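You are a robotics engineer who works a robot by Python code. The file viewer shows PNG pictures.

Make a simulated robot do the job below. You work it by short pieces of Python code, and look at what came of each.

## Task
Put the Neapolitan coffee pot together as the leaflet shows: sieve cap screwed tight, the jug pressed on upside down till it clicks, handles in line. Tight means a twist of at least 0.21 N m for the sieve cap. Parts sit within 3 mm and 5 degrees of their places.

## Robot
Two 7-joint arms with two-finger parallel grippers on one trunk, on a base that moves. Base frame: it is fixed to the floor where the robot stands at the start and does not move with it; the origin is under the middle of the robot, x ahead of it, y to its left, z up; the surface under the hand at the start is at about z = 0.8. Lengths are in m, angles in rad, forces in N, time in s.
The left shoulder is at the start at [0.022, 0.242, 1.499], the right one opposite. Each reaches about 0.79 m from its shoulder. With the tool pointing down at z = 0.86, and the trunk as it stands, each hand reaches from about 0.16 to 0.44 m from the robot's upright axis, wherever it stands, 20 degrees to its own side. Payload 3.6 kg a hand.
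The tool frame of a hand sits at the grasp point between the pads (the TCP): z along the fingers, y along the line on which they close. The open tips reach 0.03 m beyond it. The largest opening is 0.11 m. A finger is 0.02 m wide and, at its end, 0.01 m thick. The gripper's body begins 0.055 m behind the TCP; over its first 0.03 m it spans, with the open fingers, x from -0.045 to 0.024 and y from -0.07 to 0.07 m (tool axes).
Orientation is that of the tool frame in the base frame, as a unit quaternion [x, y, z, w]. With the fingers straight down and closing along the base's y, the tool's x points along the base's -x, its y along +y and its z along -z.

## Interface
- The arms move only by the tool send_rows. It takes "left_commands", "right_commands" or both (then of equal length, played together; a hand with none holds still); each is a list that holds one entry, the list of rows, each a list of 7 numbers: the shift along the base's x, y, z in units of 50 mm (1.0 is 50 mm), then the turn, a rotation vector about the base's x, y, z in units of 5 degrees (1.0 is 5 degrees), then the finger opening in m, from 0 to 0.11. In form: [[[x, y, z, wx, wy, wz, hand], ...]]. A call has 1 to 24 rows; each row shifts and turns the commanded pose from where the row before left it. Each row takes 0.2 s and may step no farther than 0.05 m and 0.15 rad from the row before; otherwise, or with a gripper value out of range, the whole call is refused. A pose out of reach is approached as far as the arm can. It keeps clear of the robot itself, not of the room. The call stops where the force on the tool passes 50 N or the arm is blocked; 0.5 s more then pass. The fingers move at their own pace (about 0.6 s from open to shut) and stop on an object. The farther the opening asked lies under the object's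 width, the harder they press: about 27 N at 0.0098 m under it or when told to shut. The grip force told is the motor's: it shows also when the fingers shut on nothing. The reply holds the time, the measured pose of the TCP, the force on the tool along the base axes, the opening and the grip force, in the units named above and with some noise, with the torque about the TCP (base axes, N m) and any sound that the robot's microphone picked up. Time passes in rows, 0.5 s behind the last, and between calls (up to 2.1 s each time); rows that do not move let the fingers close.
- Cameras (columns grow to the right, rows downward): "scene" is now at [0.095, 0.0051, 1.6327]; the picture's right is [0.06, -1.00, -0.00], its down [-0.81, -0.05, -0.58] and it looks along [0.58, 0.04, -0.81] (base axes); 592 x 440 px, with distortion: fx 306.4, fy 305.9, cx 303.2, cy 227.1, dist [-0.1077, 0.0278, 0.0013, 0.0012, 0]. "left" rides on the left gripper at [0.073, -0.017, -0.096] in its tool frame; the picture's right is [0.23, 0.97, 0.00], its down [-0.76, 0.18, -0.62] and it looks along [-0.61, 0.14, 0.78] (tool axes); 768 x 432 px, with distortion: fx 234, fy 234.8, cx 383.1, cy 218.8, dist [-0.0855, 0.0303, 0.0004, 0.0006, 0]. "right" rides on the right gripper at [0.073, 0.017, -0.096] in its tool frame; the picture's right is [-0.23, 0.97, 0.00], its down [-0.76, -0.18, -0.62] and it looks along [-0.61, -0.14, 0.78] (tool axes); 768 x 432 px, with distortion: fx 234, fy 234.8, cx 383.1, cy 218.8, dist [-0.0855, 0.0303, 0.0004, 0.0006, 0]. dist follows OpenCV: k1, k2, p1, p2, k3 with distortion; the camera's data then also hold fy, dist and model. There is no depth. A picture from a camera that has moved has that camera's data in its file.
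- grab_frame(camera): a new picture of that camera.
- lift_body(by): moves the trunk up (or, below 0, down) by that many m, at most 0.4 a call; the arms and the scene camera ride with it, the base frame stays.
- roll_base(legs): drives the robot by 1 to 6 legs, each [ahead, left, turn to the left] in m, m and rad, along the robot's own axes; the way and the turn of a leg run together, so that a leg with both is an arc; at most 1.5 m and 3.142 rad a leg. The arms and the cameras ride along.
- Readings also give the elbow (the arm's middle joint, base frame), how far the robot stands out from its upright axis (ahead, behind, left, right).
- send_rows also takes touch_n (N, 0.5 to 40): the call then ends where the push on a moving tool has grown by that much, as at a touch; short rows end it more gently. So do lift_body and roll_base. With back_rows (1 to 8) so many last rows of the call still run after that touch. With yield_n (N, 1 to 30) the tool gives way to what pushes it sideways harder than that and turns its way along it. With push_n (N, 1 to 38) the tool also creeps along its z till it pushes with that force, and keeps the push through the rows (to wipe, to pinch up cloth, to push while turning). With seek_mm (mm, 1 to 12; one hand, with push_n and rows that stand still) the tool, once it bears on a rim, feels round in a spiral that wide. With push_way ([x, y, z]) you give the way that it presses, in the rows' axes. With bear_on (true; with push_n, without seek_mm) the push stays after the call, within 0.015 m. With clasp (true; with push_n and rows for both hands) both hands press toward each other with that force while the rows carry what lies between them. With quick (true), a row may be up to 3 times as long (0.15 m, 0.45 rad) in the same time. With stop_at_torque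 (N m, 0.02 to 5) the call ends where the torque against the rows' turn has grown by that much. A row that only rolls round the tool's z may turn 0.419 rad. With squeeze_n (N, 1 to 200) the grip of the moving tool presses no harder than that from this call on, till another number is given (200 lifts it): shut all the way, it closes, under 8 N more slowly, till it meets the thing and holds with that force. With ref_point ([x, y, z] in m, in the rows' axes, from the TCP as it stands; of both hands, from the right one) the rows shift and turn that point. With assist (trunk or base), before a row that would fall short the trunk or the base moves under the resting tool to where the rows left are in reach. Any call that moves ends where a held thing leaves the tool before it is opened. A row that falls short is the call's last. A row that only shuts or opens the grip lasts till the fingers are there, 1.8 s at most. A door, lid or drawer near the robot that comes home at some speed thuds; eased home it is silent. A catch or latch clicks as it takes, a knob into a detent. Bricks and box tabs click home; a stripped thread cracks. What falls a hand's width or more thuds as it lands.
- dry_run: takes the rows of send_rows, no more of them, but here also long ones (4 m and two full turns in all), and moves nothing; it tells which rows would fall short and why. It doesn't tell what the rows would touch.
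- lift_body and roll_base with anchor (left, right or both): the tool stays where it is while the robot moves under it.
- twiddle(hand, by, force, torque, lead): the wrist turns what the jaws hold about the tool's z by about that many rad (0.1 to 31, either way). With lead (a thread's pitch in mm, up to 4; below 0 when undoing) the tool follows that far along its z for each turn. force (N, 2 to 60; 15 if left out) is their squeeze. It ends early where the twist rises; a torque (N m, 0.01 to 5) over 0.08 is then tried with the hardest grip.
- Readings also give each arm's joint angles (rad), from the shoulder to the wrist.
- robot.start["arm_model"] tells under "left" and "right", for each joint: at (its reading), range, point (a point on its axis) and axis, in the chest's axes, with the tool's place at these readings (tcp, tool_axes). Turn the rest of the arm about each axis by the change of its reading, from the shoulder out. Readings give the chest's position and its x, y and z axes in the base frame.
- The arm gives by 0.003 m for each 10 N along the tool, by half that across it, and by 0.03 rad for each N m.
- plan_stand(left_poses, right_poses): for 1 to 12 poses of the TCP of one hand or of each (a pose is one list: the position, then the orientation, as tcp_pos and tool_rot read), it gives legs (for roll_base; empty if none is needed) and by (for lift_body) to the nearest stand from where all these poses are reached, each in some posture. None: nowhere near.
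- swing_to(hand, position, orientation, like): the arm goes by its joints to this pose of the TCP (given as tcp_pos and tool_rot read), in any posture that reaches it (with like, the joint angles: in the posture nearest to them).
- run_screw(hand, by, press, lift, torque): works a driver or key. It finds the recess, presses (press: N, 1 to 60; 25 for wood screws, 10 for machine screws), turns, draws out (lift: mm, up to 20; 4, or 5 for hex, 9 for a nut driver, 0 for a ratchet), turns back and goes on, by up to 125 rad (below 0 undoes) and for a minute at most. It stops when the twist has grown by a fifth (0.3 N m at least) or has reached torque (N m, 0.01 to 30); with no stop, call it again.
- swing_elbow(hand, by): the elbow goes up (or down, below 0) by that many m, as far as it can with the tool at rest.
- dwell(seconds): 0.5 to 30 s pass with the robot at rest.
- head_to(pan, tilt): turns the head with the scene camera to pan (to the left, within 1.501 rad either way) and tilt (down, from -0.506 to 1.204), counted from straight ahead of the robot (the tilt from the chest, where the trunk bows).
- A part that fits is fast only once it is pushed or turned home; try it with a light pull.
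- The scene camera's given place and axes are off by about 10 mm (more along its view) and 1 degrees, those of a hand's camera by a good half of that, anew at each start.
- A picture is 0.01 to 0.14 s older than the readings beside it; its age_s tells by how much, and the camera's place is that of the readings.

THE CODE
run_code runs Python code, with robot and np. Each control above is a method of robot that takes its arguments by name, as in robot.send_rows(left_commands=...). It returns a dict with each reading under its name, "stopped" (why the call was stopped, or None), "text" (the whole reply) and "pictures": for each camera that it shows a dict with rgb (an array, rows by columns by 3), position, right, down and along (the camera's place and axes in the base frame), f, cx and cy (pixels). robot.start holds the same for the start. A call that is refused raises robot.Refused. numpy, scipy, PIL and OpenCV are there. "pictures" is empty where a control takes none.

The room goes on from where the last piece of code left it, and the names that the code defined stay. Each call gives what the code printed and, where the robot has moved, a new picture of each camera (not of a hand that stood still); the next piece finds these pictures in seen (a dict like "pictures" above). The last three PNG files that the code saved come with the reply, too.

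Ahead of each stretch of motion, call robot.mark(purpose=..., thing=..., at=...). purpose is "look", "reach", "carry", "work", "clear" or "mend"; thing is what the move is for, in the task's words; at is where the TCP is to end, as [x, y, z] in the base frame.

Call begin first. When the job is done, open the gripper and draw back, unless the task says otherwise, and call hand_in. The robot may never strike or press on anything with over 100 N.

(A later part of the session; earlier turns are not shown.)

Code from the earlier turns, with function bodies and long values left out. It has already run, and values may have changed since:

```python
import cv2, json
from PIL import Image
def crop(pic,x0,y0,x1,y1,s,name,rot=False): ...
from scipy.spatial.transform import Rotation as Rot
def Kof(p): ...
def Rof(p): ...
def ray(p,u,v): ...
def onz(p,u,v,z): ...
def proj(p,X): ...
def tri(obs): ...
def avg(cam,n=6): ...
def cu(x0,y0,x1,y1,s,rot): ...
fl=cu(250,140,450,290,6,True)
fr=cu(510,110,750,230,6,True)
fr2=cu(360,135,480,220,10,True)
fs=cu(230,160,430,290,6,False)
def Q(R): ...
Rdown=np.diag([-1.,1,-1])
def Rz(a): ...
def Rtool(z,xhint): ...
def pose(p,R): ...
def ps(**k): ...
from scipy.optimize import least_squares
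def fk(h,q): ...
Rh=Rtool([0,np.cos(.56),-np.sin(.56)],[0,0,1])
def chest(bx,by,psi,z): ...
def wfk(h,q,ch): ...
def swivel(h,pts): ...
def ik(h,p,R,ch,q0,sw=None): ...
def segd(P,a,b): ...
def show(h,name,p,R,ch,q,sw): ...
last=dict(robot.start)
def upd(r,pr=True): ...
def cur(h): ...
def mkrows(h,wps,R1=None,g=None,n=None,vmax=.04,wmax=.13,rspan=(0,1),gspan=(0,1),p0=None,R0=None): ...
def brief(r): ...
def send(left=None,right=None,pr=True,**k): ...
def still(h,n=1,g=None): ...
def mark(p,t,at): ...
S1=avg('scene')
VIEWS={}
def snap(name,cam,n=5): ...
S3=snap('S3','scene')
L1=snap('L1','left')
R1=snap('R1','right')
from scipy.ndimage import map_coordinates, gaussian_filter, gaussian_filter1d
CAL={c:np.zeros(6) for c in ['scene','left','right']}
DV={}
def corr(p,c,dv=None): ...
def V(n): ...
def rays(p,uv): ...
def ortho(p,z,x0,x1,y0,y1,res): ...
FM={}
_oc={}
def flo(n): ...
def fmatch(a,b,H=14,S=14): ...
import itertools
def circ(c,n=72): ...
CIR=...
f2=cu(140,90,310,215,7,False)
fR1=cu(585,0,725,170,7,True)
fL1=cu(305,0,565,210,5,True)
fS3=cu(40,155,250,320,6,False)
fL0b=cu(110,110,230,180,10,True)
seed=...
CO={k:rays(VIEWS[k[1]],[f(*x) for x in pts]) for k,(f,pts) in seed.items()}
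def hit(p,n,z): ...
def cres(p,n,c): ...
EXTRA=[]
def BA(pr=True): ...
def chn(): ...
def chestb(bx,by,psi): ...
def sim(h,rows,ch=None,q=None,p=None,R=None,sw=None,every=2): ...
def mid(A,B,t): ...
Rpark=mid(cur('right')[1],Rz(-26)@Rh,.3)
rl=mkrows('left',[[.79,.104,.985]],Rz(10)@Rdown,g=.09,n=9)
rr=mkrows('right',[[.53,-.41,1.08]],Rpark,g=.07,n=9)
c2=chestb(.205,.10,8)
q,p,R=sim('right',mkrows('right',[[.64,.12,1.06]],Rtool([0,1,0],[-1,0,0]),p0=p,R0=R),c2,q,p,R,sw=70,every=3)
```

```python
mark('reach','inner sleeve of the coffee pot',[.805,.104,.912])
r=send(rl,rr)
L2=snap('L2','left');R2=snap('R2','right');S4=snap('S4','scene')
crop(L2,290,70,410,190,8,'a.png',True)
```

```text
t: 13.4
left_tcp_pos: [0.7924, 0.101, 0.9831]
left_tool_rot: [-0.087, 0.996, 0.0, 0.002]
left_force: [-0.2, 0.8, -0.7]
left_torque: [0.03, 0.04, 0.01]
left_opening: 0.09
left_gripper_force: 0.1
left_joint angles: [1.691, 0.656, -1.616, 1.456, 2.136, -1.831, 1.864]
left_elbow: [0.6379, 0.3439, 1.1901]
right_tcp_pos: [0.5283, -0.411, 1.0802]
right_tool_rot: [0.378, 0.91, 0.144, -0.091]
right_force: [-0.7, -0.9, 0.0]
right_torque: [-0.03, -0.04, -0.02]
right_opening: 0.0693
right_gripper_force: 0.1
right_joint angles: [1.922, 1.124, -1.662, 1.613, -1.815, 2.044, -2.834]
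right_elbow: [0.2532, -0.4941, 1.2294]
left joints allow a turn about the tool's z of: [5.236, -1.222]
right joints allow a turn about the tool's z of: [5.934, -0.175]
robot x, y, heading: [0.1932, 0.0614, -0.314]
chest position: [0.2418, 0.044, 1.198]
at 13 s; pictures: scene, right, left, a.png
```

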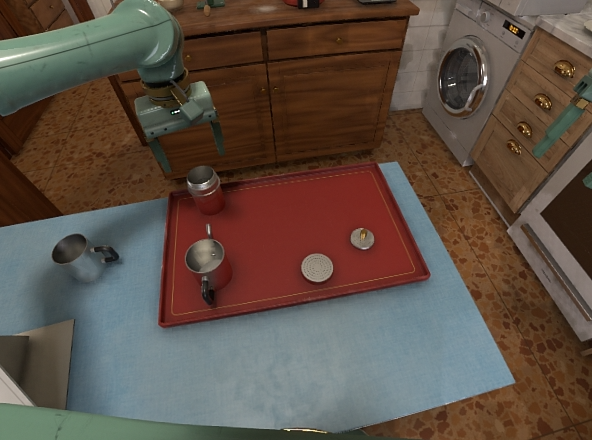

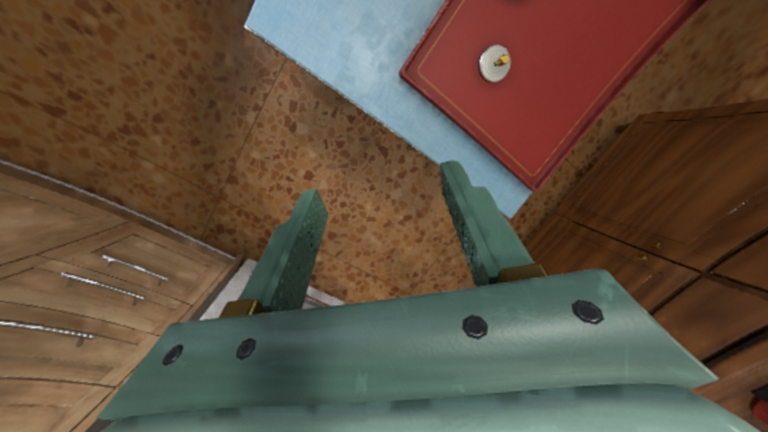

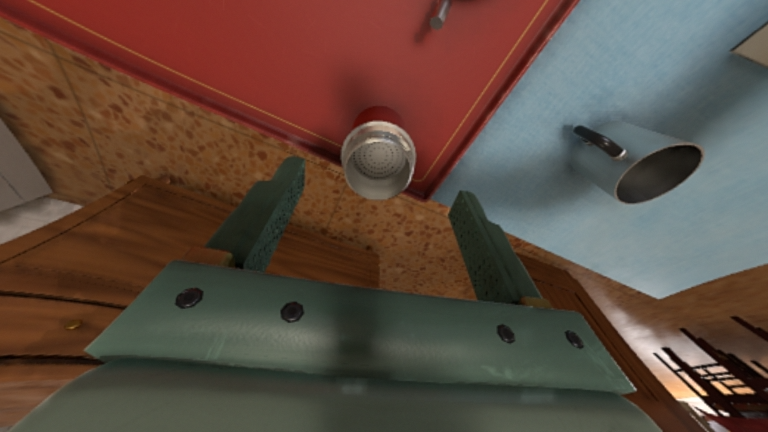

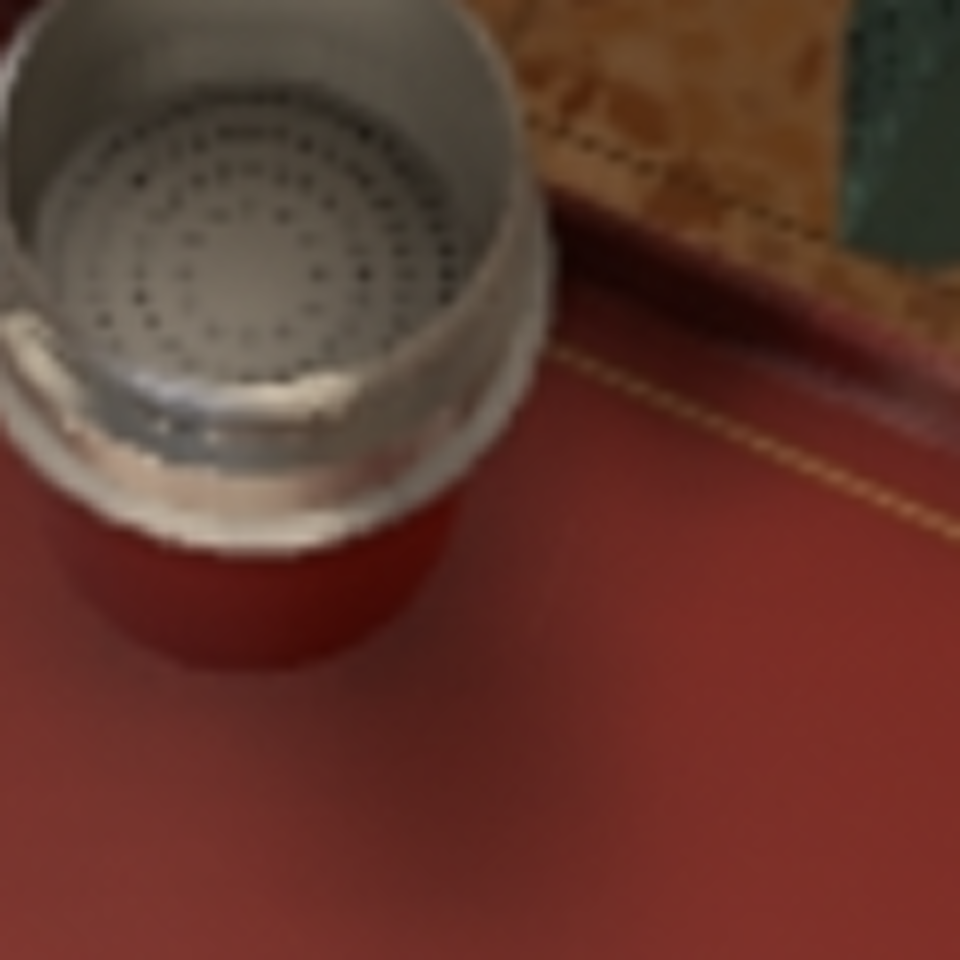

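```python
def ov(p,box,s,name,curves=(),rot=False,pts=(),gain=1.):
    x0,y0,x1,y1=box;c=cv2.resize(np.ascontiguousarray(p['rgb'][y0:y1,x0:x1]),None,fx=s,fy=s,interpolation=cv2.INTER_CUBIC)
    c=np.clip(c*float(gain),0,255).astype(np.uint8)
    cols=[(0,255,0),(255,255,0),(0,255,255),(255,0,255),(255,128,0),(80,80,255)]
    for i,X in enumerate(curves):
        for u,v in proj(p,X):
            if abs(u)<3000 and abs(v)<3000:cv2.circle(c,(int(round((u-x0+.5)*s-.5)),int(round((v-y0+.5)*s-.5))),1,cols[i%6],-1)
    for u,v in pts:cv2.circle(c,(int(round((u-x0+.5)*s-.5)),int(round((v-y0+.5)*s-.5))),2,(255,0,0),-1)
    if rot:c=c[::-1,::-1]
    if name:Image.fromarray(np.ascontiguousarray(c)).save(name)
    return cu(*box,s,rot) if name else c
def tcp_of(n,h):
    s=VIEWS[n]['state'];return np.array(s[h+'_tcp_pos']),Rot.from_quat(s[h+'_tool_rot']).as_matrix(),s[h+'_opening']
def line(a,b,n=20): return np.linspace(a,b,n)
def fingers(n,h):
    p,R,o=tcp_of(n,h);out=[]
    for sg in(-1,1):
        y=sg*o/2;y2=sg*(o/2+.01)
        out+=[line([.01,y,.03],[.01,y,-.04]),line([-.01,y,.03],[-.01,y,-.04]),line([.01,y,.03],[-.01,y,.03],8),line([.01,y,.03],[.01,y2,.03],8),line([.01,y2,.03],[.01,y2,0],8)]
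    return np.vstack(out)@R.T+p
print({(a,b):fmatch(a,b) for b in ['L2','R2'] for a in ['S0','S2','S3','R0','R1','L1']},fmatch('L2','R2'))
fa=ov(V('L2'),(260,90,500,250),6,'a.png',[fingers('L2','left'),circ(CIR['sleeve'])],gain=1.4)
fb=ov(V('L2'),(555,105,715,215),8,'b.png',[circ(CIR['boiler'])],gain=1.3)
fc=ov(V('S4'),(125,70,245,220),7,'c.png',[fingers('S4','left'),circ(CIR['sleeve'])],gain=1.4)
```

```text
{('S0', 'L2'): 24, ('S2', 'L2'): 12, ('S3', 'L2'): 15, ('R0', 'L2'): 10, ('R1', 'L2'): 40, ('L1', 'L2'): 35, ('S0', 'R2'): 46, ('S2', 'R2'): 20, ('S3', 'R2'): 14, ('R0', 'R2'): 20, ('R1', 'R2'): 54, ('L1', 'R2'): 6} 20
at 13 s; pictures: a.png, b.png, c.png
```

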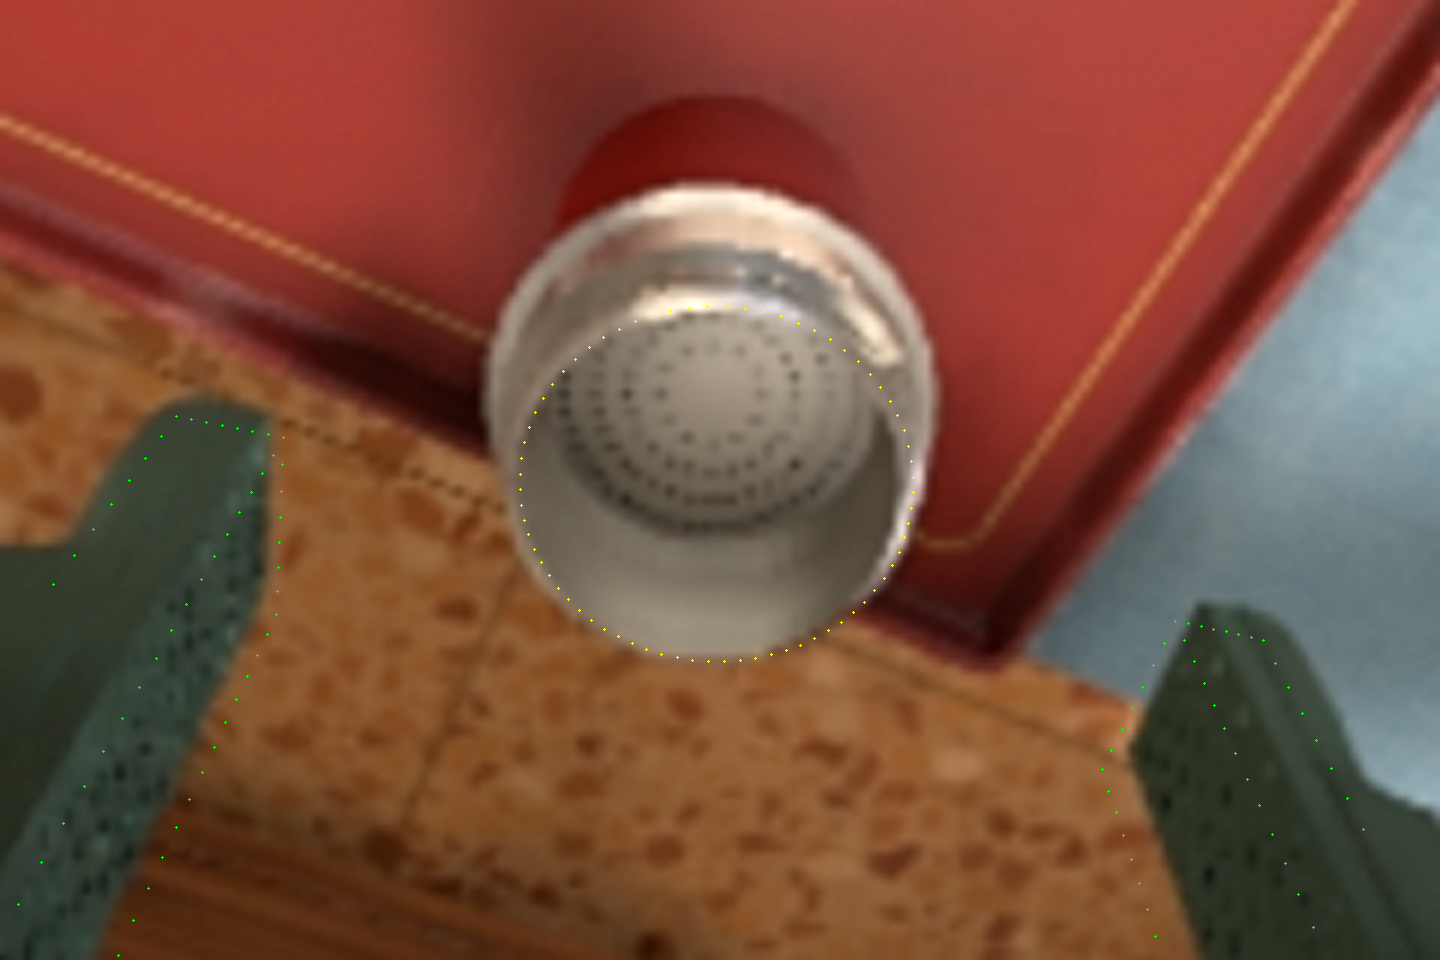

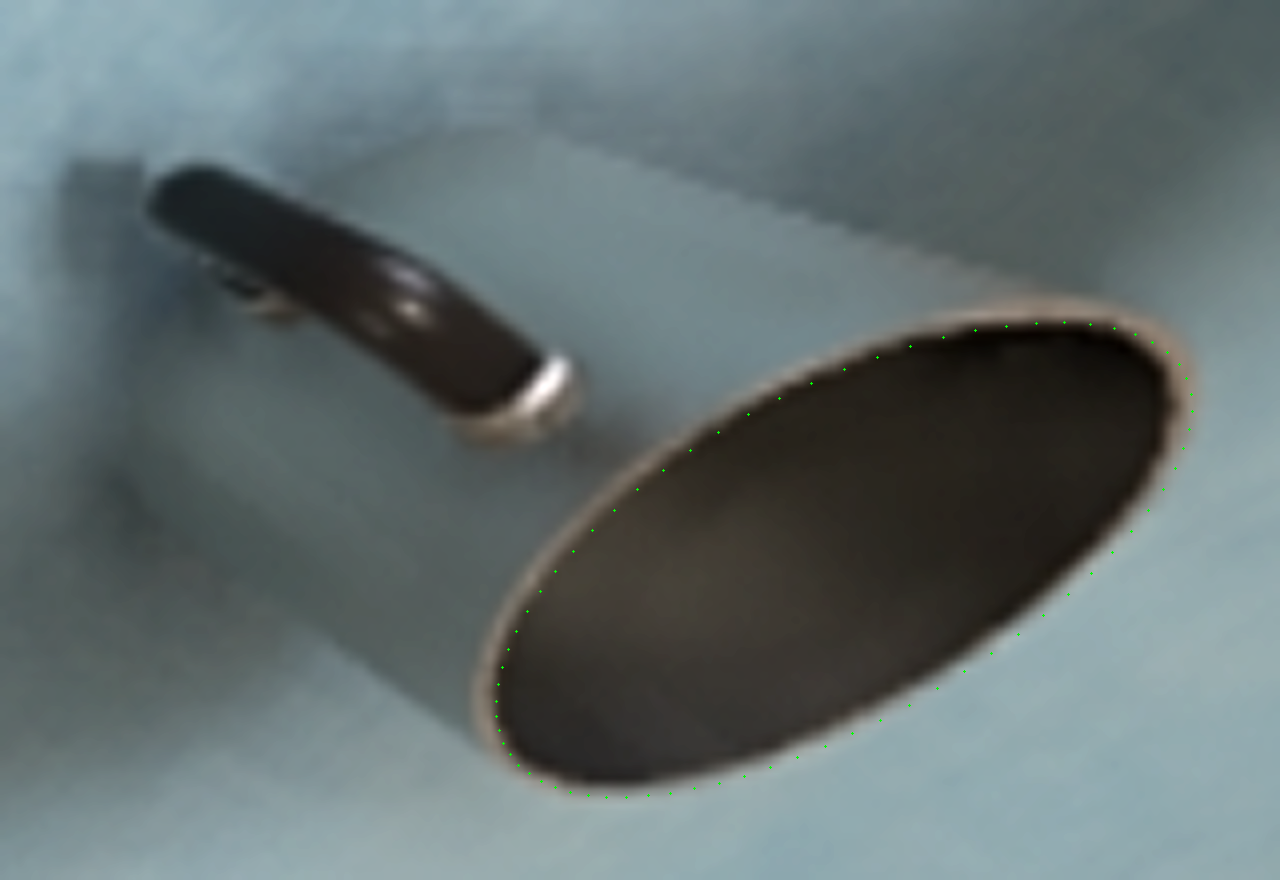

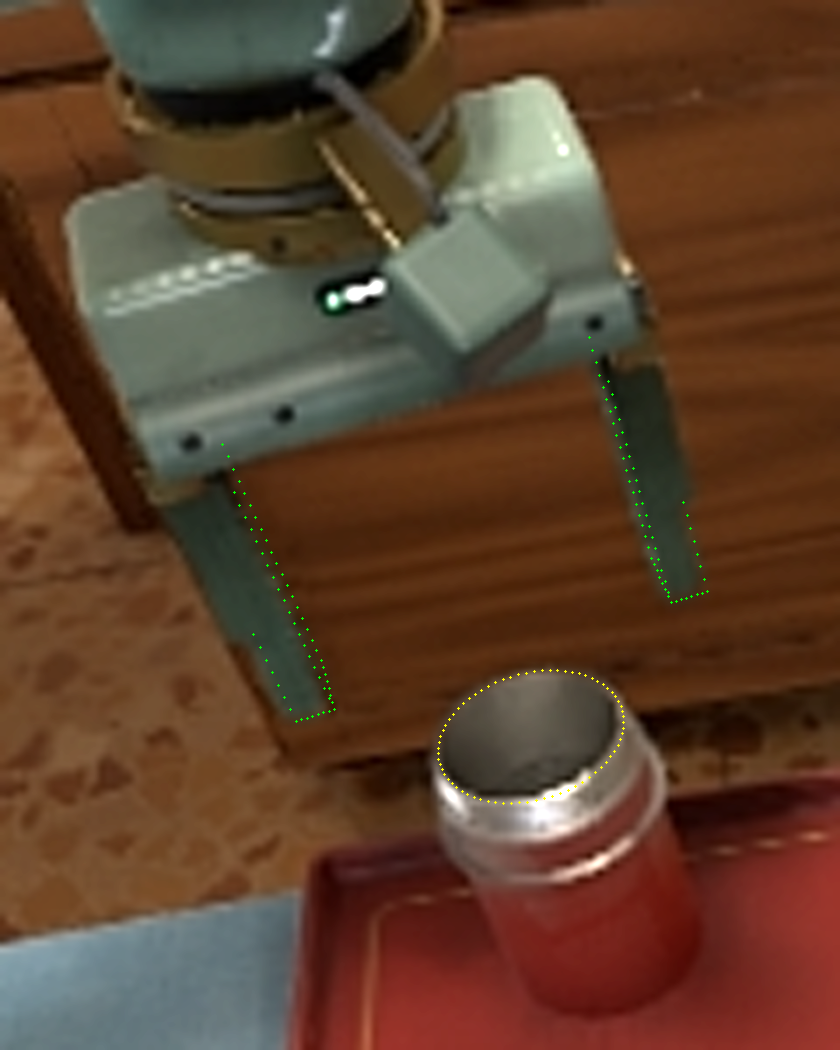

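```python
def addc(c,v,f,pts): CO[c,v]=rays(VIEWS[v],[f(*x) for x in pts])
addc('sleeve','L2',fa,[(519,478),(715,306),(911,480),(715,658),(575,355),(855,358),(857,605),(577,608)])
addc('boiler','L2',fb,[(486,700),(605,793),(1183,395),(1060,313),(800,378),(600,503),(900,696),(1080,565)])
addc('sleeve','S4',fc,[(438,752),(505,803),(625,720),(553,670)])
FP=[('L2','left',[.01,-1,.03],fa(271,416)),('L2','left',[-.01,-1,.03],fa(268,582)),('L2','left',[.01,1,.03],fa(1198,603)),('L2','left',[-.01,1,.03],fa(1129,746))]
def gf(cal,W,ci):
    r=[]
    for v,h,x,uv in FP:
        p,R,o=tcp_of(v,h);q=corr(VIEWS[v],cal[VIEWS[v]['cam']]) if VIEWS[v]['cam']==h else W[v]
        r+=list(proj(q,p+R@np.array([x[0],x[1]*o/2,x[2]]))[0]-uv)
    return np.array(r)*.5
BA()
EXTRA.append(gf);BA();print(gf(CAL,{v:V(v) for v in VIEWS},CIR)*2)
c=CIR['sleeve']
def cc(c,dz,r): return circ([c[0],c[1],c[2]+dz,r])
sl=lambda c:[cc(c,0,c[3]),cc(c,-.011,.0305),cc(c,-.027,.034),cc(c,-.098,.03)]
ov(V('R1'),(585,85,725,170),9,'a.png',sl(c),True,gain=1.4);ov(V('S2'),(255,92,305,152),14,'b.png',sl(c),gain=1.4)
fr3=ov(V('R2'),(270,140,530,260),5,'c.png',[fingers('R2','right')])
```

```text
scene [ 0.0033  0.0038 -0.0048  0.0079  0.001  -0.0107] +- [0.0011 0.0013 0.0018 0.001  0.0012 0.0018]
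left [ 0.0011 -0.0003  0.0023  0.0052 -0.0041 -0.0042] +- [0.001  0.0013 0.0013 0.001  0.0012 0.0017]
right [ 0.0066 -0.0007  0.006   0.0067 -0.002   0.0072] +- [0.001  0.0012 0.0014 0.0011 0.0011 0.0018]
boiler [0.7141 0.3658 0.8801 0.0327] +- [0.0012 0.0011 0.0015 0.0001]
jug [0.6308 0.1143 0.8863 0.0333] +- [0.001  0.001  0.0015 0.0001]
sleeve [0.8072 0.1052 0.9064 0.0265] +- [0.001  0.001  0.0014 0.0001]
cap [ 0.5895 -0.0749  0.8267  0.0304] +- [0.0011 0.001  0.0017 0.0002]
disc [ 0.632  -0.1809  0.8208  0.0251] +- [0.0012 0.0011 0.0017 0.0002]
{'S0-R0': 0.08, 'S0-S2': 0.07, 'S0-S3': 0.06, 'S0-R1': 0.07, 'R0-S2': 0.07, 'R0-S3': 0.1, 'R0-R1': 0.06, 'S2-S3': 0.05, 'S2-R1': 0.08, 'S3-R1': 0.15, 'L1-R1': 0.11, 'S0-L2': 0.08, 'S2-L2': 0.07, 'S3-L2': 0.08, 'R0-L2': 0.13, 'R1-L2': 0.14, 'L1-L2': 0.09, 'S0-R2': 0.09, 'S2-R2': 0.07, 'S3-R2': 0.06, 'R0-R2': 0.06, 'R1-R2': 0.09, 'L1-R2': 0.1, 'L2-R2': 0.13, 'boiler-S2': 0.12, 'jug-S2': 0.27, 'sleeve-S2': 0.49, 'boiler-L1': 0.44, 'jug-L1': 0.16, 'sleeve-L1': 0.54, 'boiler-S3': 0.09, 'jug-S3': 0.16, 'sleeve-S3': 0.35, 'sleeve-R1': 0.2, 'boiler-L0': 0.26, 'boiler-R0': 0.25, 'cap-R0': 0.17, 'cap-L0': 0.28, 'cap-S0': 0.14, 'disc-R0': 0.15, 'disc-L0': 0.31, 'disc-S0': 0.12, 'sleeve-L2': 0.14, 'boiler-L2': 0.23, 'sleeve-S4': 0.03}
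scene [ 0.0032  0.0051  0.0002  0.0073  0.0003 -0.0107] +- [0.0009 0.0008 0.0013 0.001  0.0012 0.0016]
left [ 0.0003 -0.0021  0.0062  0.0057 -0.0031 -0.0041] +- [0.0004 0.0004 0.0009 0.001  0.0012 0.0016]
right [ 0.0071 -0.0023  0.0098  0.0075 -0.0016  0.0069] +- [0.0008 0.0008 0.001  0.0011 0.0011 0.0017]
boiler [0.7153 0.3645 0.8765 0.0326] +- [0.0008 0.0006 0.0009 0.0001]
jug [0.632  0.1134 0.883  0.0332] +- [0.0006 0.0005 0.001  0.0001]
sleeve [0.808  0.1044 0.903  0.0265] +- [0.0007 0.0005 0.0009 0.0001]
cap [ 0.5905 -0.0753  0.8239  0.0303] +- [0.0009 0.0007 0.0013 0.0002]
disc [ 0.6327 -0.181   0.8182  0.025 ] +- [0.0011 0.001  0.0014 0.0002]
{'S0-R0': 0.09, 'S0-S2': 0.07, 'S0-S3': 0.07, 'S0-R1': 0.08, 'R0-S2': 0.07, 'R0-S3': 0.1, 'R0-R1': 0.06, 'S2-S3': 0.05, 'S2-R1': 0.08, 'S3-R1': 0.15, 'L1-R1': 0.1, 'S0-L2': 0.09, 'S2-L2': 0.08, 'S3-L2': 0.09, 'R0-L2': 0.14, 'R1-L2': 0.14, 'L1-L2': 0.08, 'S0-R2': 0.08, 'S2-R2': 0.07, 'S3-R2': 0.06, 'R0-R2': 0.06, 'R1-R2': 0.09, 'L1-R2': 0.11, 'L2-R2': 0.13, 'boiler-S2': 0.12, 'jug-S2': 0.31, 'sleeve-S2': 0.49, 'boiler-L1': 0.43, 'jug-L1': 0.16, 'sleeve-L1': 0.58, 'boiler-S3': 0.09, 'jug-S3': 0.17, 'sleeve-S3': 0.37, 'sleeve-R1': 0.2, 'boiler-L0': 0.22, 'boiler-R0': 0.28, 'cap-R0': 0.15, 'cap-L0': 0.27, 'cap-S0': 0.1, 'disc-R0': 0.13, 'disc-L0': 0.31, 'disc-S0': 0.09, 'sleeve-L2': 0.15, 'boiler-L2': 0.2, 'sleeve-S4': 0.01}
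[ 1.7064 -0.9984  1.1086  1.7507 -1.3133 -1.01   -2.4188  0.6846]
at 13 s; pictures: a.png, b.png, c.png
```

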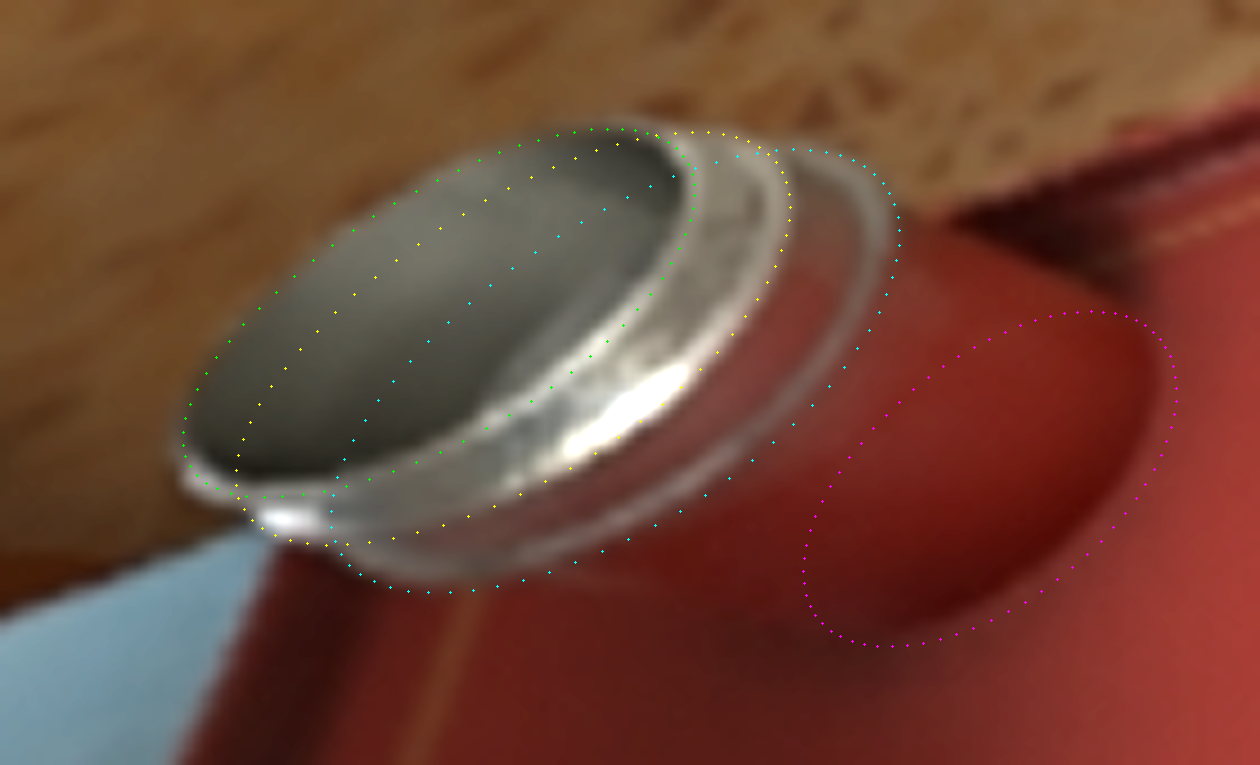

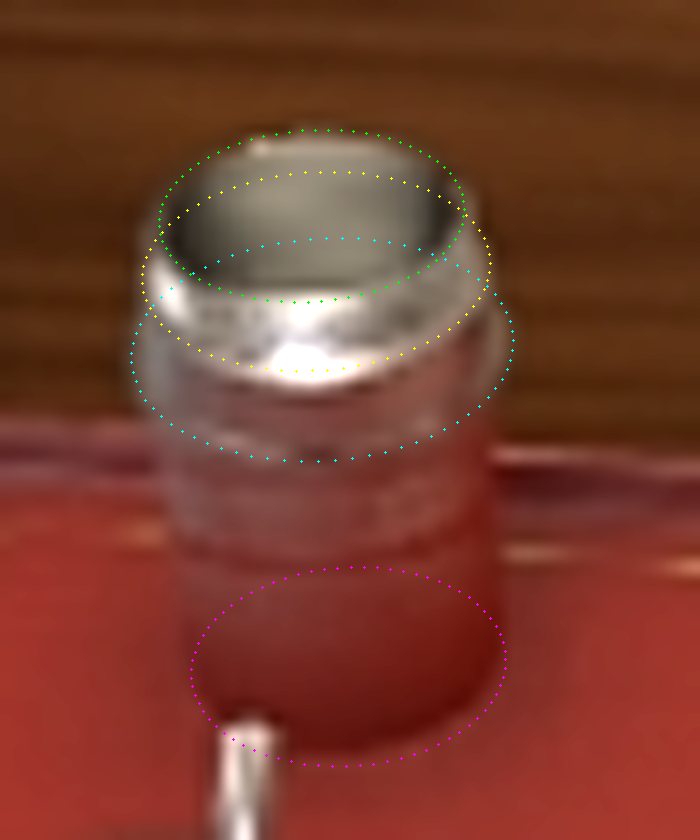

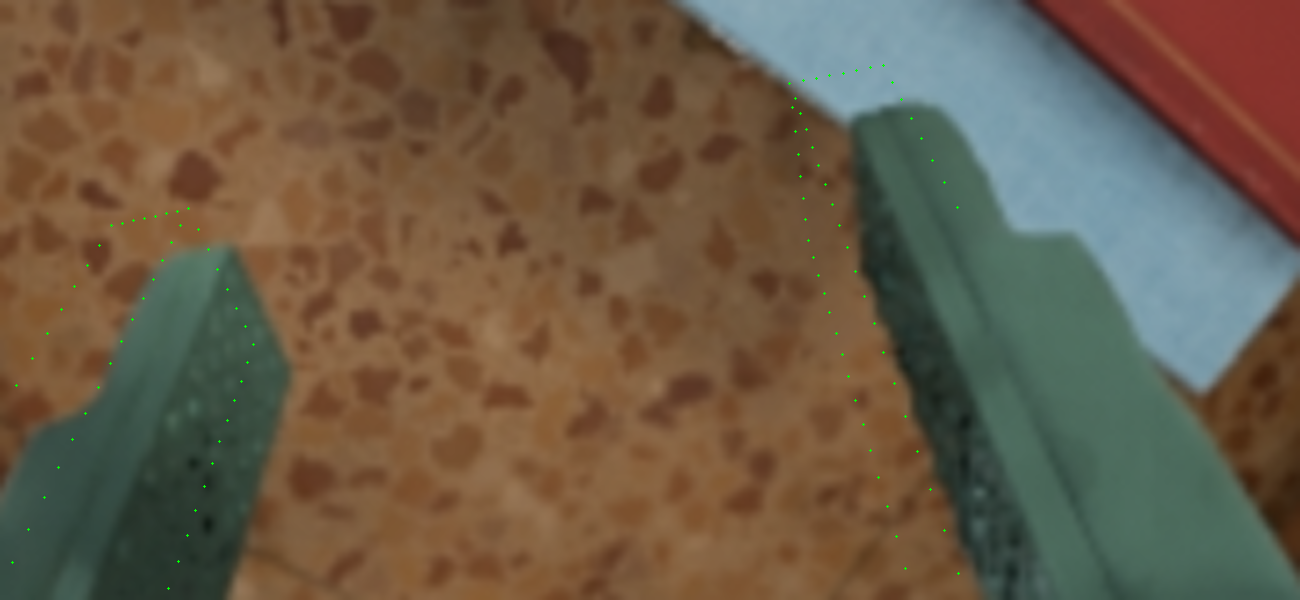

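```python
tg=np.array([.8077,.1047,.9145]);mark('reach','inner sleeve of the coffee pot',tg)
r=send(mkrows('left',[tg+[0,0,.03],tg],Rz(10)@Rdown,g=.08,vmax=.02))
L3=snap('L3','left')
fa=ov(V('L3'),(280,130,490,300),6,'a.png',[fingers('L3','left')]+sl(CIR['sleeve']),gain=1.3)
```

```text
t: 15.1
left_tcp_pos: [0.8054, 0.1045, 0.9152]
left_tool_rot: [-0.086, 0.996, 0.001, -0.001]
left_force: [0.3, 1.0, 0.0]
left_torque: [-0.02, -0.02, 0.0]
left_opening: 0.0806
left_gripper_force: 0.1
left_joint angles: [1.55, 0.621, -1.606, 1.337, 1.995, -1.705, 1.731]
left_elbow: [0.6383, 0.3355, 1.1535]
right_tcp_pos: [0.5284, -0.411, 1.0802]
right_tool_rot: [0.378, 0.91, 0.144, -0.091]
right_force: [1.0, -0.3, 0.8]
right_torque: [0.0, 0.0, 0.0]
right_opening: 0.0693
right_gripper_force: 0.1
right_joint angles: [1.922, 1.124, -1.662, 1.613, -1.815, 2.044, -2.833]
right_elbow: [0.2532, -0.4941, 1.2294]
left joints allow a turn about the tool's z of: [4.887, -1.396]
robot x, y, heading: [0.1932, 0.0614, -0.314]
chest position: [0.2418, 0.044, 1.198]
at 15 s; pictures: scene, left, a.png
```

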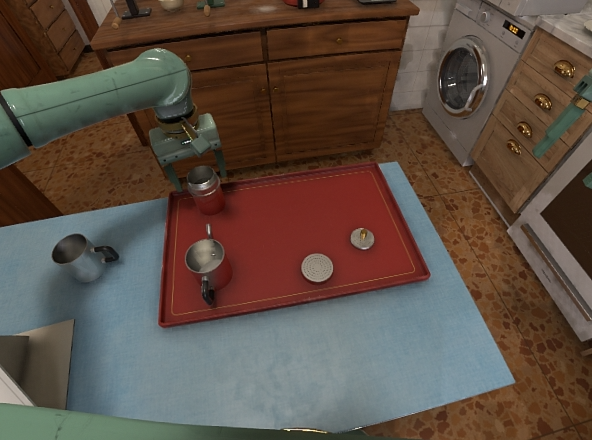

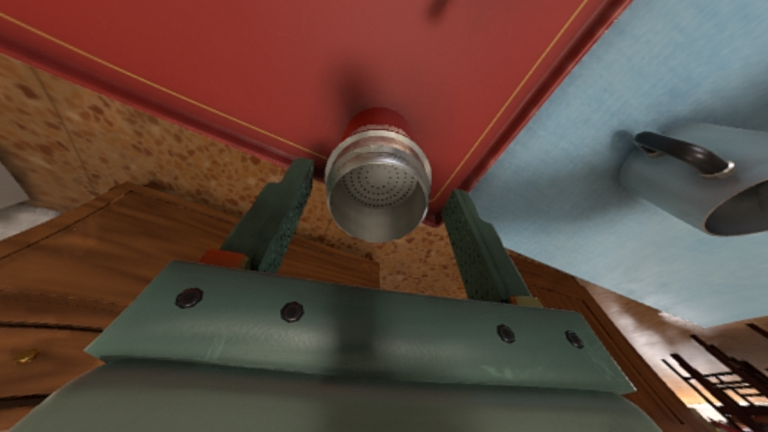

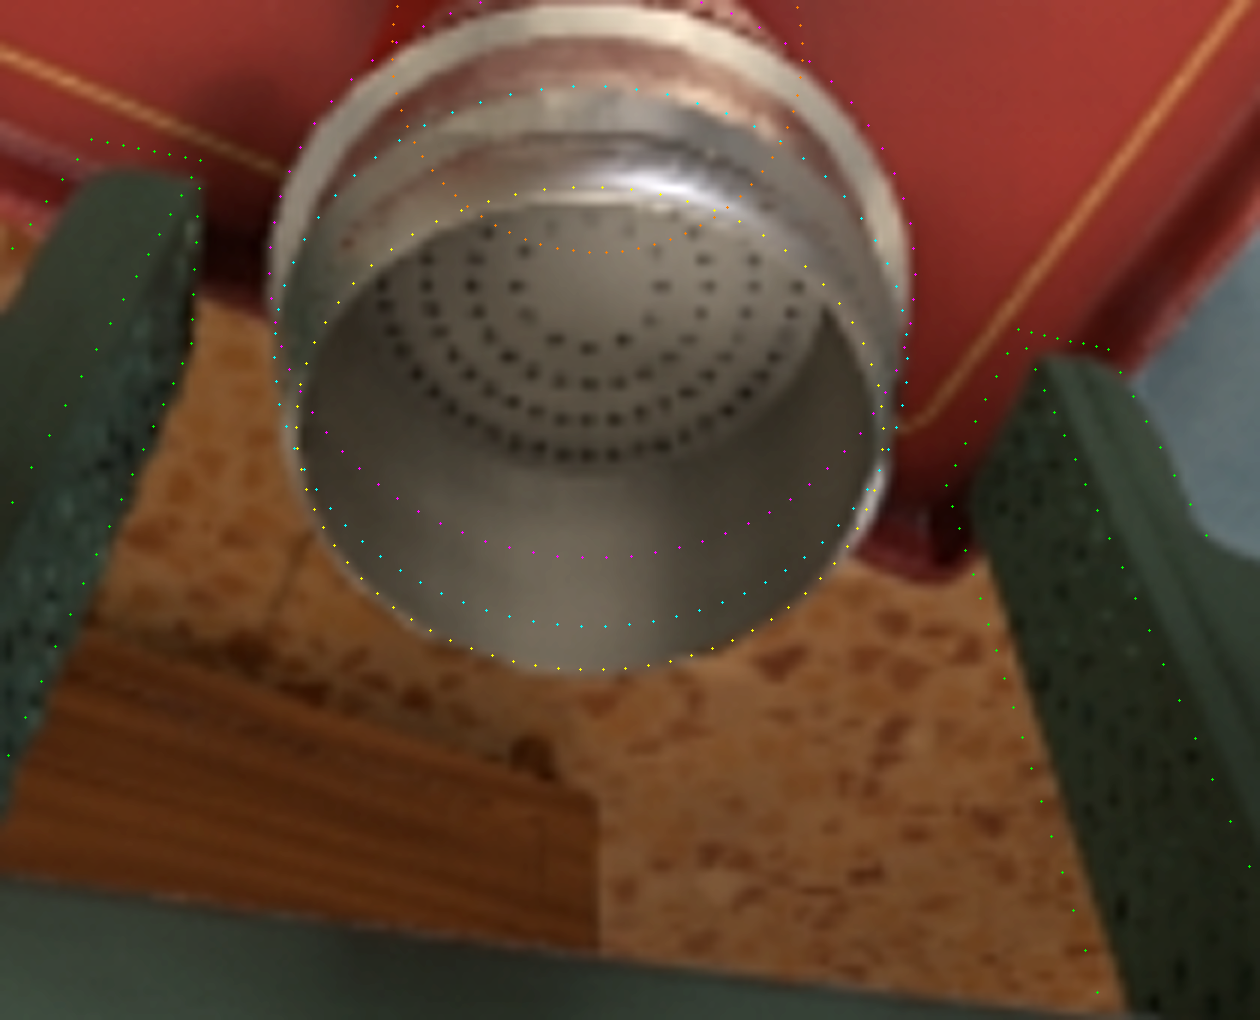

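```python
g=robot.grab_frame(camera='left');print(g['text'])
for n,h in [('L0','left'),('L1','left'),('L2','left'),('L3','left'),('R0','right'),('R1','right'),('R2','right')]:
    p,R,o=tcp_of(n,h);q=VIEWS[n];print(n,R.T@(q['position']-p),R.T@q['along'],R.T@q['right'])
```

```text
taken
L0 [ 0.0734 -0.0165 -0.0953] [-0.6092  0.1412  0.7804] [0.2263 0.974  0.0004]
L1 [ 0.0712 -0.0187 -0.0956] [-0.6076  0.142   0.7815] [0.2289 0.9735 0.0011]
L2 [ 0.0736 -0.0174 -0.0966] [-0.6052  0.1422  0.7833] [ 0.2275  0.9738 -0.0009]
L3 [ 0.0726 -0.0158 -0.0974] [-0.6068  0.1411  0.7823] [0.2265 0.9739 0.0002]
R0 [ 0.0716  0.0159 -0.0956] [-0.6072 -0.1396  0.7822] [-0.2244  0.9745 -0.0003]
R1 [ 0.0737  0.0158 -0.0963] [-0.6056 -0.1415  0.7831] [-0.2268  0.974   0.0005]
R2 [ 0.0721  0.0175 -0.0965] [-0.6061 -0.1414  0.7828] [-0.2262  0.9741  0.0008]
at 15 s; pictures: none, as the robot has not moved
```

```python
print([np.round(robot.grab_frame(camera='left')['pictures']['left']['position'],4) for i in range(4)])
def mount(h):
    s=1 if h=='left' else -1;r_=np.array([s*.2267,.974,0]);a=np.array([-.6068,s*.1412,.7822]);r_/=np.linalg.norm(r_);a-=r_*(a@r_);a/=np.linalg.norm(a)
    return np.array([.073,-s*.017,-.096]),np.array([r_,np.cross(a,r_),a])
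def tcp_of(n,h):
    q=VIEWS[n];s=q['state']
    if q['cam']==h:
        t,M=mount(h);R=Rof(corr(q,np.zeros(6))).T@M;return q['position']-R@t,R,s[h+'_opening']
    return np.array(s[h+'_tcp_pos']),Rot.from_quat(s[h+'_tool_rot']).as_matrix(),s[h+'_opening']
def T(n):
    q=dict(VIEWS[n]);t,M=mount(q['cam']);q['position']=t;q['right'],q['down'],q['along']=M;return corr(q,CAL[q['cam']])
FP+=[('R2','right',[.01,-1,.03],fr3(233,246)),('R2','right',[-.01,-1,.03],fr3(292,368)),('R2','right',[.01,1,.03],fr3(851,120)),('R2','right',[-.01,1,.03],fr3(859,257))]
addc('sleeve','L3',fa,[(296,430),(590,199),(886,440),(590,672),(372,268),(810,272),(800,608),(380,605)])
print({a:fmatch(a,'L3') for a in ['S0','S3','R1','L1','L2']})
BA();print(gf(CAL,{v:V(v) for v in VIEWS},CIR)*2)
for v in DV:print(v,DV[v])
p,R,o=tcp_of('L3','left');print(p,R.T@(CIR['sleeve'][:3]-p))
```

```text
[array([0.7368, 0.0763, 1.0127]), array([0.7368, 0.0763, 1.0127]), array([0.7368, 0.0763, 1.0127]), array([0.7368, 0.0763, 1.0127])]
{'S0': 20, 'S3': 14, 'R1': 31, 'L1': 13, 'L2': 69}
scene [ 0.0036  0.0071 -0.0016  0.0062 -0.0011 -0.012 ] +- [0.0008 0.0006 0.0009 0.0009 0.001  0.0013]
left [ 0.     -0.0031  0.0051  0.0063 -0.0017 -0.0054] +- [0.0004 0.0004 0.0007 0.0009 0.001  0.0013]
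right [ 0.0033 -0.0039  0.0083  0.009  -0.0009  0.0051] +- [0.0004 0.0004 0.0008 0.0011 0.001  0.0013]
boiler [0.7147 0.3638 0.8764 0.0326] +- [0.0007 0.0005 0.0008 0.0001]
jug [0.6308 0.1127 0.8827 0.0333] +- [0.0005 0.0005 0.0009 0.0001]
sleeve [0.8069 0.1034 0.903  0.0266] +- [0.0006 0.0004 0.0008 0.0001]
cap [ 0.5897 -0.0775  0.8218  0.0305] +- [0.0008 0.0005 0.0013 0.0002]
disc [ 0.6321 -0.184   0.816   0.0252] +- [0.001  0.0007 0.0014 0.0002]
{'S0-R0': 0.1, 'S0-S2': 0.07, 'S0-S3': 0.07, 'S0-R1': 0.08, 'R0-S2': 0.08, 'R0-S3': 0.1, 'R0-R1': 0.06, 'S2-S3': 0.05, 'S2-R1': 0.09, 'S3-R1': 0.16, 'L1-R1': 0.11, 'S0-L2': 0.09, 'S2-L2': 0.07, 'S3-L2': 0.11, 'R0-L2': 0.15, 'R1-L2': 0.15, 'L1-L2': 0.09, 'S0-R2': 0.08, 'S2-R2': 0.08, 'S3-R2': 0.06, 'R0-R2': 0.07, 'R1-R2': 0.08, 'L1-R2': 0.12, 'L2-R2': 0.15, 'S0-L3': 0.1, 'S3-L3': 0.08, 'R1-L3': 0.11, 'L1-L3': 0.09, 'L2-L3': 0.07, 'boiler-S2': 0.15, 'jug-S2': 0.19, 'sleeve-S2': 0.54, 'boiler-L1': 0.45, 'jug-L1': 0.14, 'sleeve-L1': 0.52, 'boiler-S3': 0.1, 'jug-S3': 0.17, 'sleeve-S3': 0.39, 'sleeve-R1': 0.27, 'boiler-L0': 0.25, 'boiler-R0': 0.25, 'cap-R0': 0.2, 'cap-L0': 0.29, 'cap-S0': 0.05, 'disc-R0': 0.14, 'disc-L0': 0.32, 'disc-S0': 0.05, 'sleeve-L2': 0.09, 'boiler-L2': 0.21, 'sleeve-S4': 0.02, 'sleeve-L3': 0.36}
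[ 2.3848  0.1451  1.8502  2.7476 -0.6554 -0.276  -1.7536  1.3327 -0.3558 -2.306   0.1801 -0.2002 -4.5739 -1.583  -3.1544  1.5252]
L0 [ 0.0002 -0.0001 -0.0001 -0.0005 -0.0002  0.0004]
L1 [ 0.     -0.0002  0.0003  0.0012 -0.0001 -0.0002]
R0 [ 0.0002  0.0001 -0.0008 -0.0023  0.0001  0.0007]
R1 [ 0.0022 -0.      0.0001  0.0009  0.0004 -0.0001]
S0 [-0.0002 -0.0001  0.0003  0.0003  0.      0.0001]
S2 [ 0.0002 -0.0002 -0.0001  0.0004 -0.     -0.0005]
S3 [ 0.0001  0.0004 -0.0001 -0.0006 -0.0004  0.0003]
L2 [-0.0002  0.     -0.0009 -0.      0.0006 -0.0001]
R2 [ 0.0001  0.0005  0.0005  0.0015 -0.0019 -0.0005]
S4 [-0.0001 -0.     -0.     -0.0002  0.0004  0.    ]
L3 [-0.0002 -0.0005 -0.     -0.0012 -0.     -0.0001]
[0.8056 0.1057 0.9166] [-0.0009 -0.0026  0.0136]
at 15 s; pictures: none, as the robot has not moved
```

```python
def row(d=(0,0,0),w=(0,0,0),g=0.): return [float(x) for x in np.r_[np.array(d)/.05,np.array(w)/5,g]]
r=send([row([.0008,-.001,-.002],g=.076),row([.0007,-.001,-.002],g=.072),row(g=.045),row(g=.045)])
L4=snap('L4','left')
def fitT(n,f,pts,r=None,z=None,x0=(0,0,.01,.027)):
    p=T(n);N=rays(p,[f(*x) for x in pts])
    def g(c):
        e=list(cres(p,N,c))
        if r is not None:e.append((c[3]-r)*1e5)
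        if z is not None:e.append((c[2]-z)*1e5)
        return e
    s=least_squares(g,x0,x_scale=.001);print(n,s.x,np.round(s.fun,1));return s.x
def fingT(o):
    out=[]
    for sg in(-1,1):
        y=sg*o/2;out+=[line([.009,y,.03],[.009,y,-.04]),line([-.009,y,.03],[-.009,y,-.04]),line([.009,y,.03],[-.009,y,.03],8),line([.009,y,.03],[.009,y+sg*.01,.03],8)]
    return np.vstack(out)
fa=ov(T('L4'),(280,95,490,265),6,'a.png',[fingT(last['left_opening']),circ([0,0,.0096,.0266])],gain=1.3)
```

```text
t: 16.4
left_tcp_pos: [0.8087, 0.1038, 0.9125]
left_tool_rot: [-0.089, 0.996, 0.002, -0.002]
left_force: [-0.3, 0.7, 1.5]
left_mean force: [-0.12, 0.5, 1.7]
left_torque: [0.02, 0.0, 0.03]
left_opening: 0.0609
left_gripper_force: 27.1
left_joint angles: [1.543, 0.607, -1.604, 1.312, 1.99, -1.7, 1.726]
left_elbow: [0.6388, 0.3325, 1.1508]
right_tcp_pos: [0.5283, -0.4109, 1.0803]
right_tool_rot: [0.376, 0.911, 0.144, -0.09]
right_force: [-0.6, -0.1, 0.7]
right_mean force: [-0.05, 0.42, 0.14]
right_torque: [0.0, -0.03, 0.0]
right_opening: 0.0693
right_gripper_force: 0.1
right_joint angles: [1.922, 1.124, -1.662, 1.613, -1.815, 2.044, -2.833]
right_elbow: [0.2532, -0.4941, 1.2294]
left joints allow a turn about the tool's z of: [4.887, -1.396]
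robot x, y, heading: [0.1932, 0.0614, -0.314]
chest position: [0.2417, 0.0441, 1.198]
at 16 s; pictures: scene, left, a.png
```

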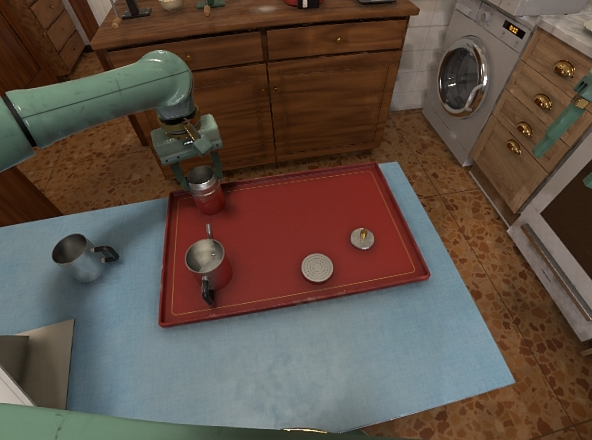

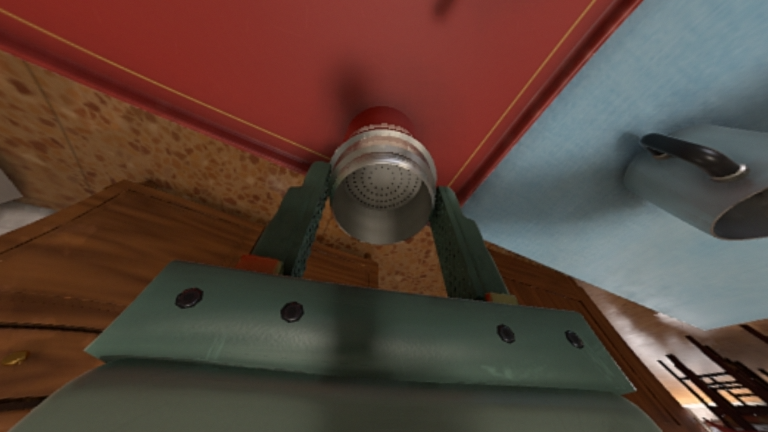

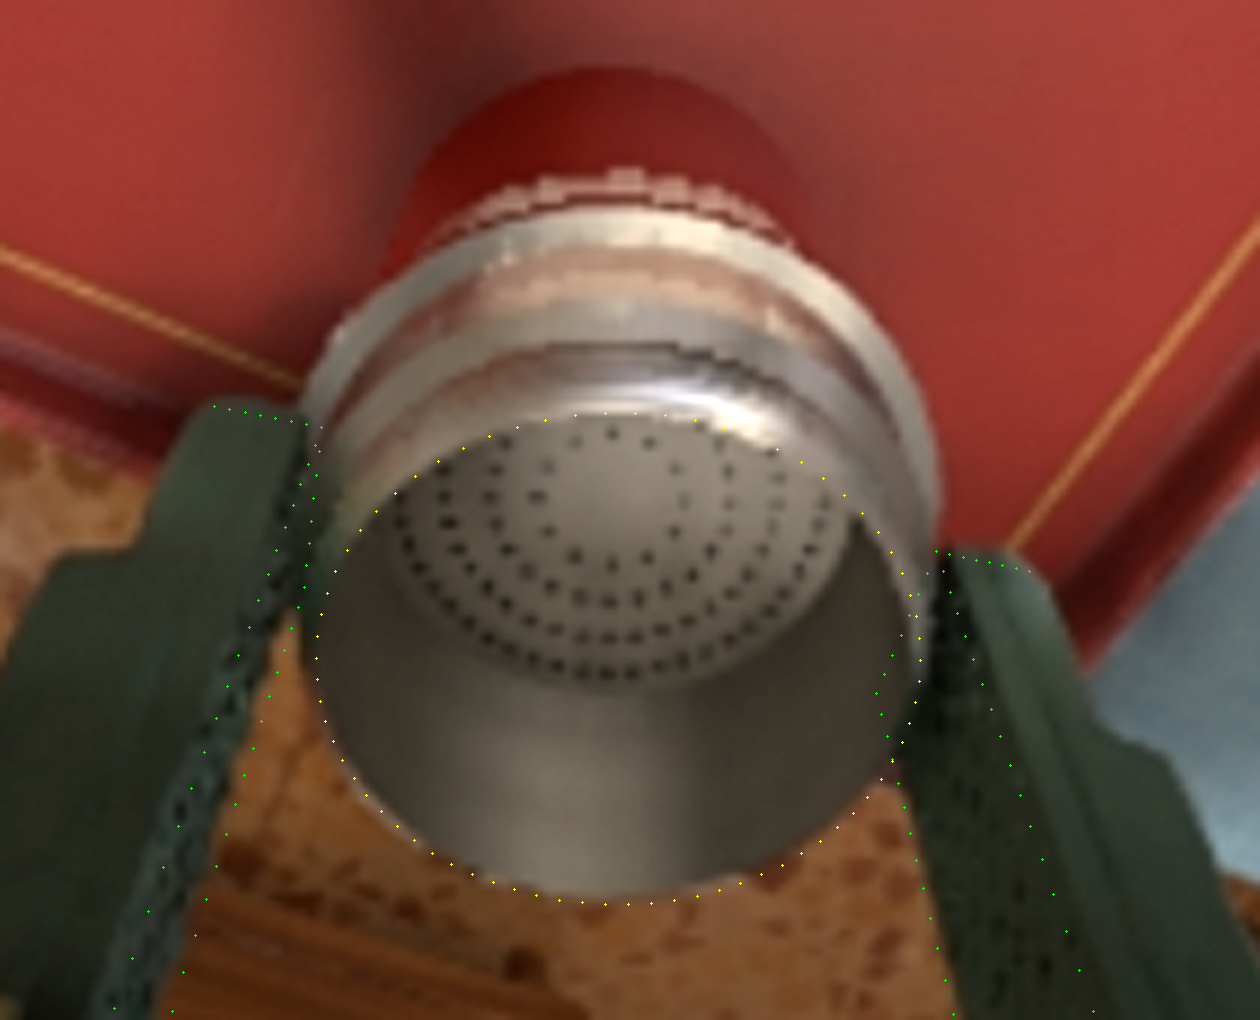

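```python
p0=(tcp_of('L4','left')[0]+cur('left')[0])/2;print(p0)
tg=np.array([.7152,.3638,.996])
rl=mkrows('left',[p0+[0,.002,.04],[.785,.17,.998],[.735,.31,1.003],tg],p0=p0,vmax=.035)
q,p,R=sim('left',rl,every=4);sim('left',[row([0,0,-.085])],q=q,p=p,R=R)
mark('carry','inner sleeve into the boiler',[.7152,.3638,.913])
r=send(rl+still('left',2))
L5=snap('L5','left');S5=snap('S5','scene')
p,R,o=tcp_of('L5','left');c=np.r_[p+R@[.001,0,.0096],.0266];print(p)
fa=ov(V('L5'),(300,70,470,250),6,'a.png',[circ(CIR['boiler']),circ(c),cc(c,-.093,.0305)],gain=1.3)
fb=ov(V('S5'),(0,150,150,300),7,'b.png',[circ(CIR['boiler']),circ(c),cc(c,-.093,.0305)],gain=1.3)
```

```text
[0.8091 0.1038 0.9122]
3          e=0.0000 q=[ 1.7   0.78 -1.6   1.52  2.16 -1.86  1.83] elbow=[0.63 0.38 1.19] sw=91 leaf=0.128
7          e=0.0000 q=[ 1.74  1.17 -1.62  1.82  2.18 -1.88  1.74] elbow=[0.56 0.49 1.2 ] sw=91 leaf=0.132
11         e=0.0000 q=[ 1.74  1.47 -1.63  1.92  2.16 -1.87  1.54] elbow=[0.49 0.54 1.2 ] sw=91 leaf=0.126
0          e=0.0000 q=[ 0.86  1.4  -0.93  1.87  1.91 -1.71  1.46] elbow=[0.49 0.54 1.15] sw=91 leaf=0.069
t: 19.4
left_tcp_pos: [0.7141, 0.3628, 0.9956]
left_tool_rot: [-0.089, 0.996, 0.002, -0.002]
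left_force: [-0.9, 0.0, -0.5]
left_mean force: [-0.34, 0.62, -1.01]
left_torque: [-0.02, 0.0, -0.01]
left_opening: 0.0609
left_gripper_force: 26.5
left_joint angles: [1.674, 1.47, -1.566, 1.923, 2.159, -1.881, 1.548]
left_elbow: [0.4863, 0.5385, 1.192]
right_tcp_pos: [0.5284, -0.4109, 1.0802]
right_tool_rot: [0.377, 0.91, 0.144, -0.091]
right_force: [-0.4, 0.3, -0.3]
right_mean force: [0.23, -0.06, 0.44]
right_torque: [0.01, -0.01, -0.02]
right_opening: 0.0693
right_gripper_force: 0.1
right_joint angles: [1.922, 1.124, -1.662, 1.613, -1.815, 2.044, -2.833]
right_elbow: [0.2532, -0.4941, 1.2294]
left joints allow a turn about the tool's z of: [4.538, -1.396]
robot x, y, heading: [0.1932, 0.0614, -0.314]
chest position: [0.2418, 0.0441, 1.198]
[0.7144 0.3631 0.9955]
at 19 s; pictures: scene, left, a.png, b.png
```

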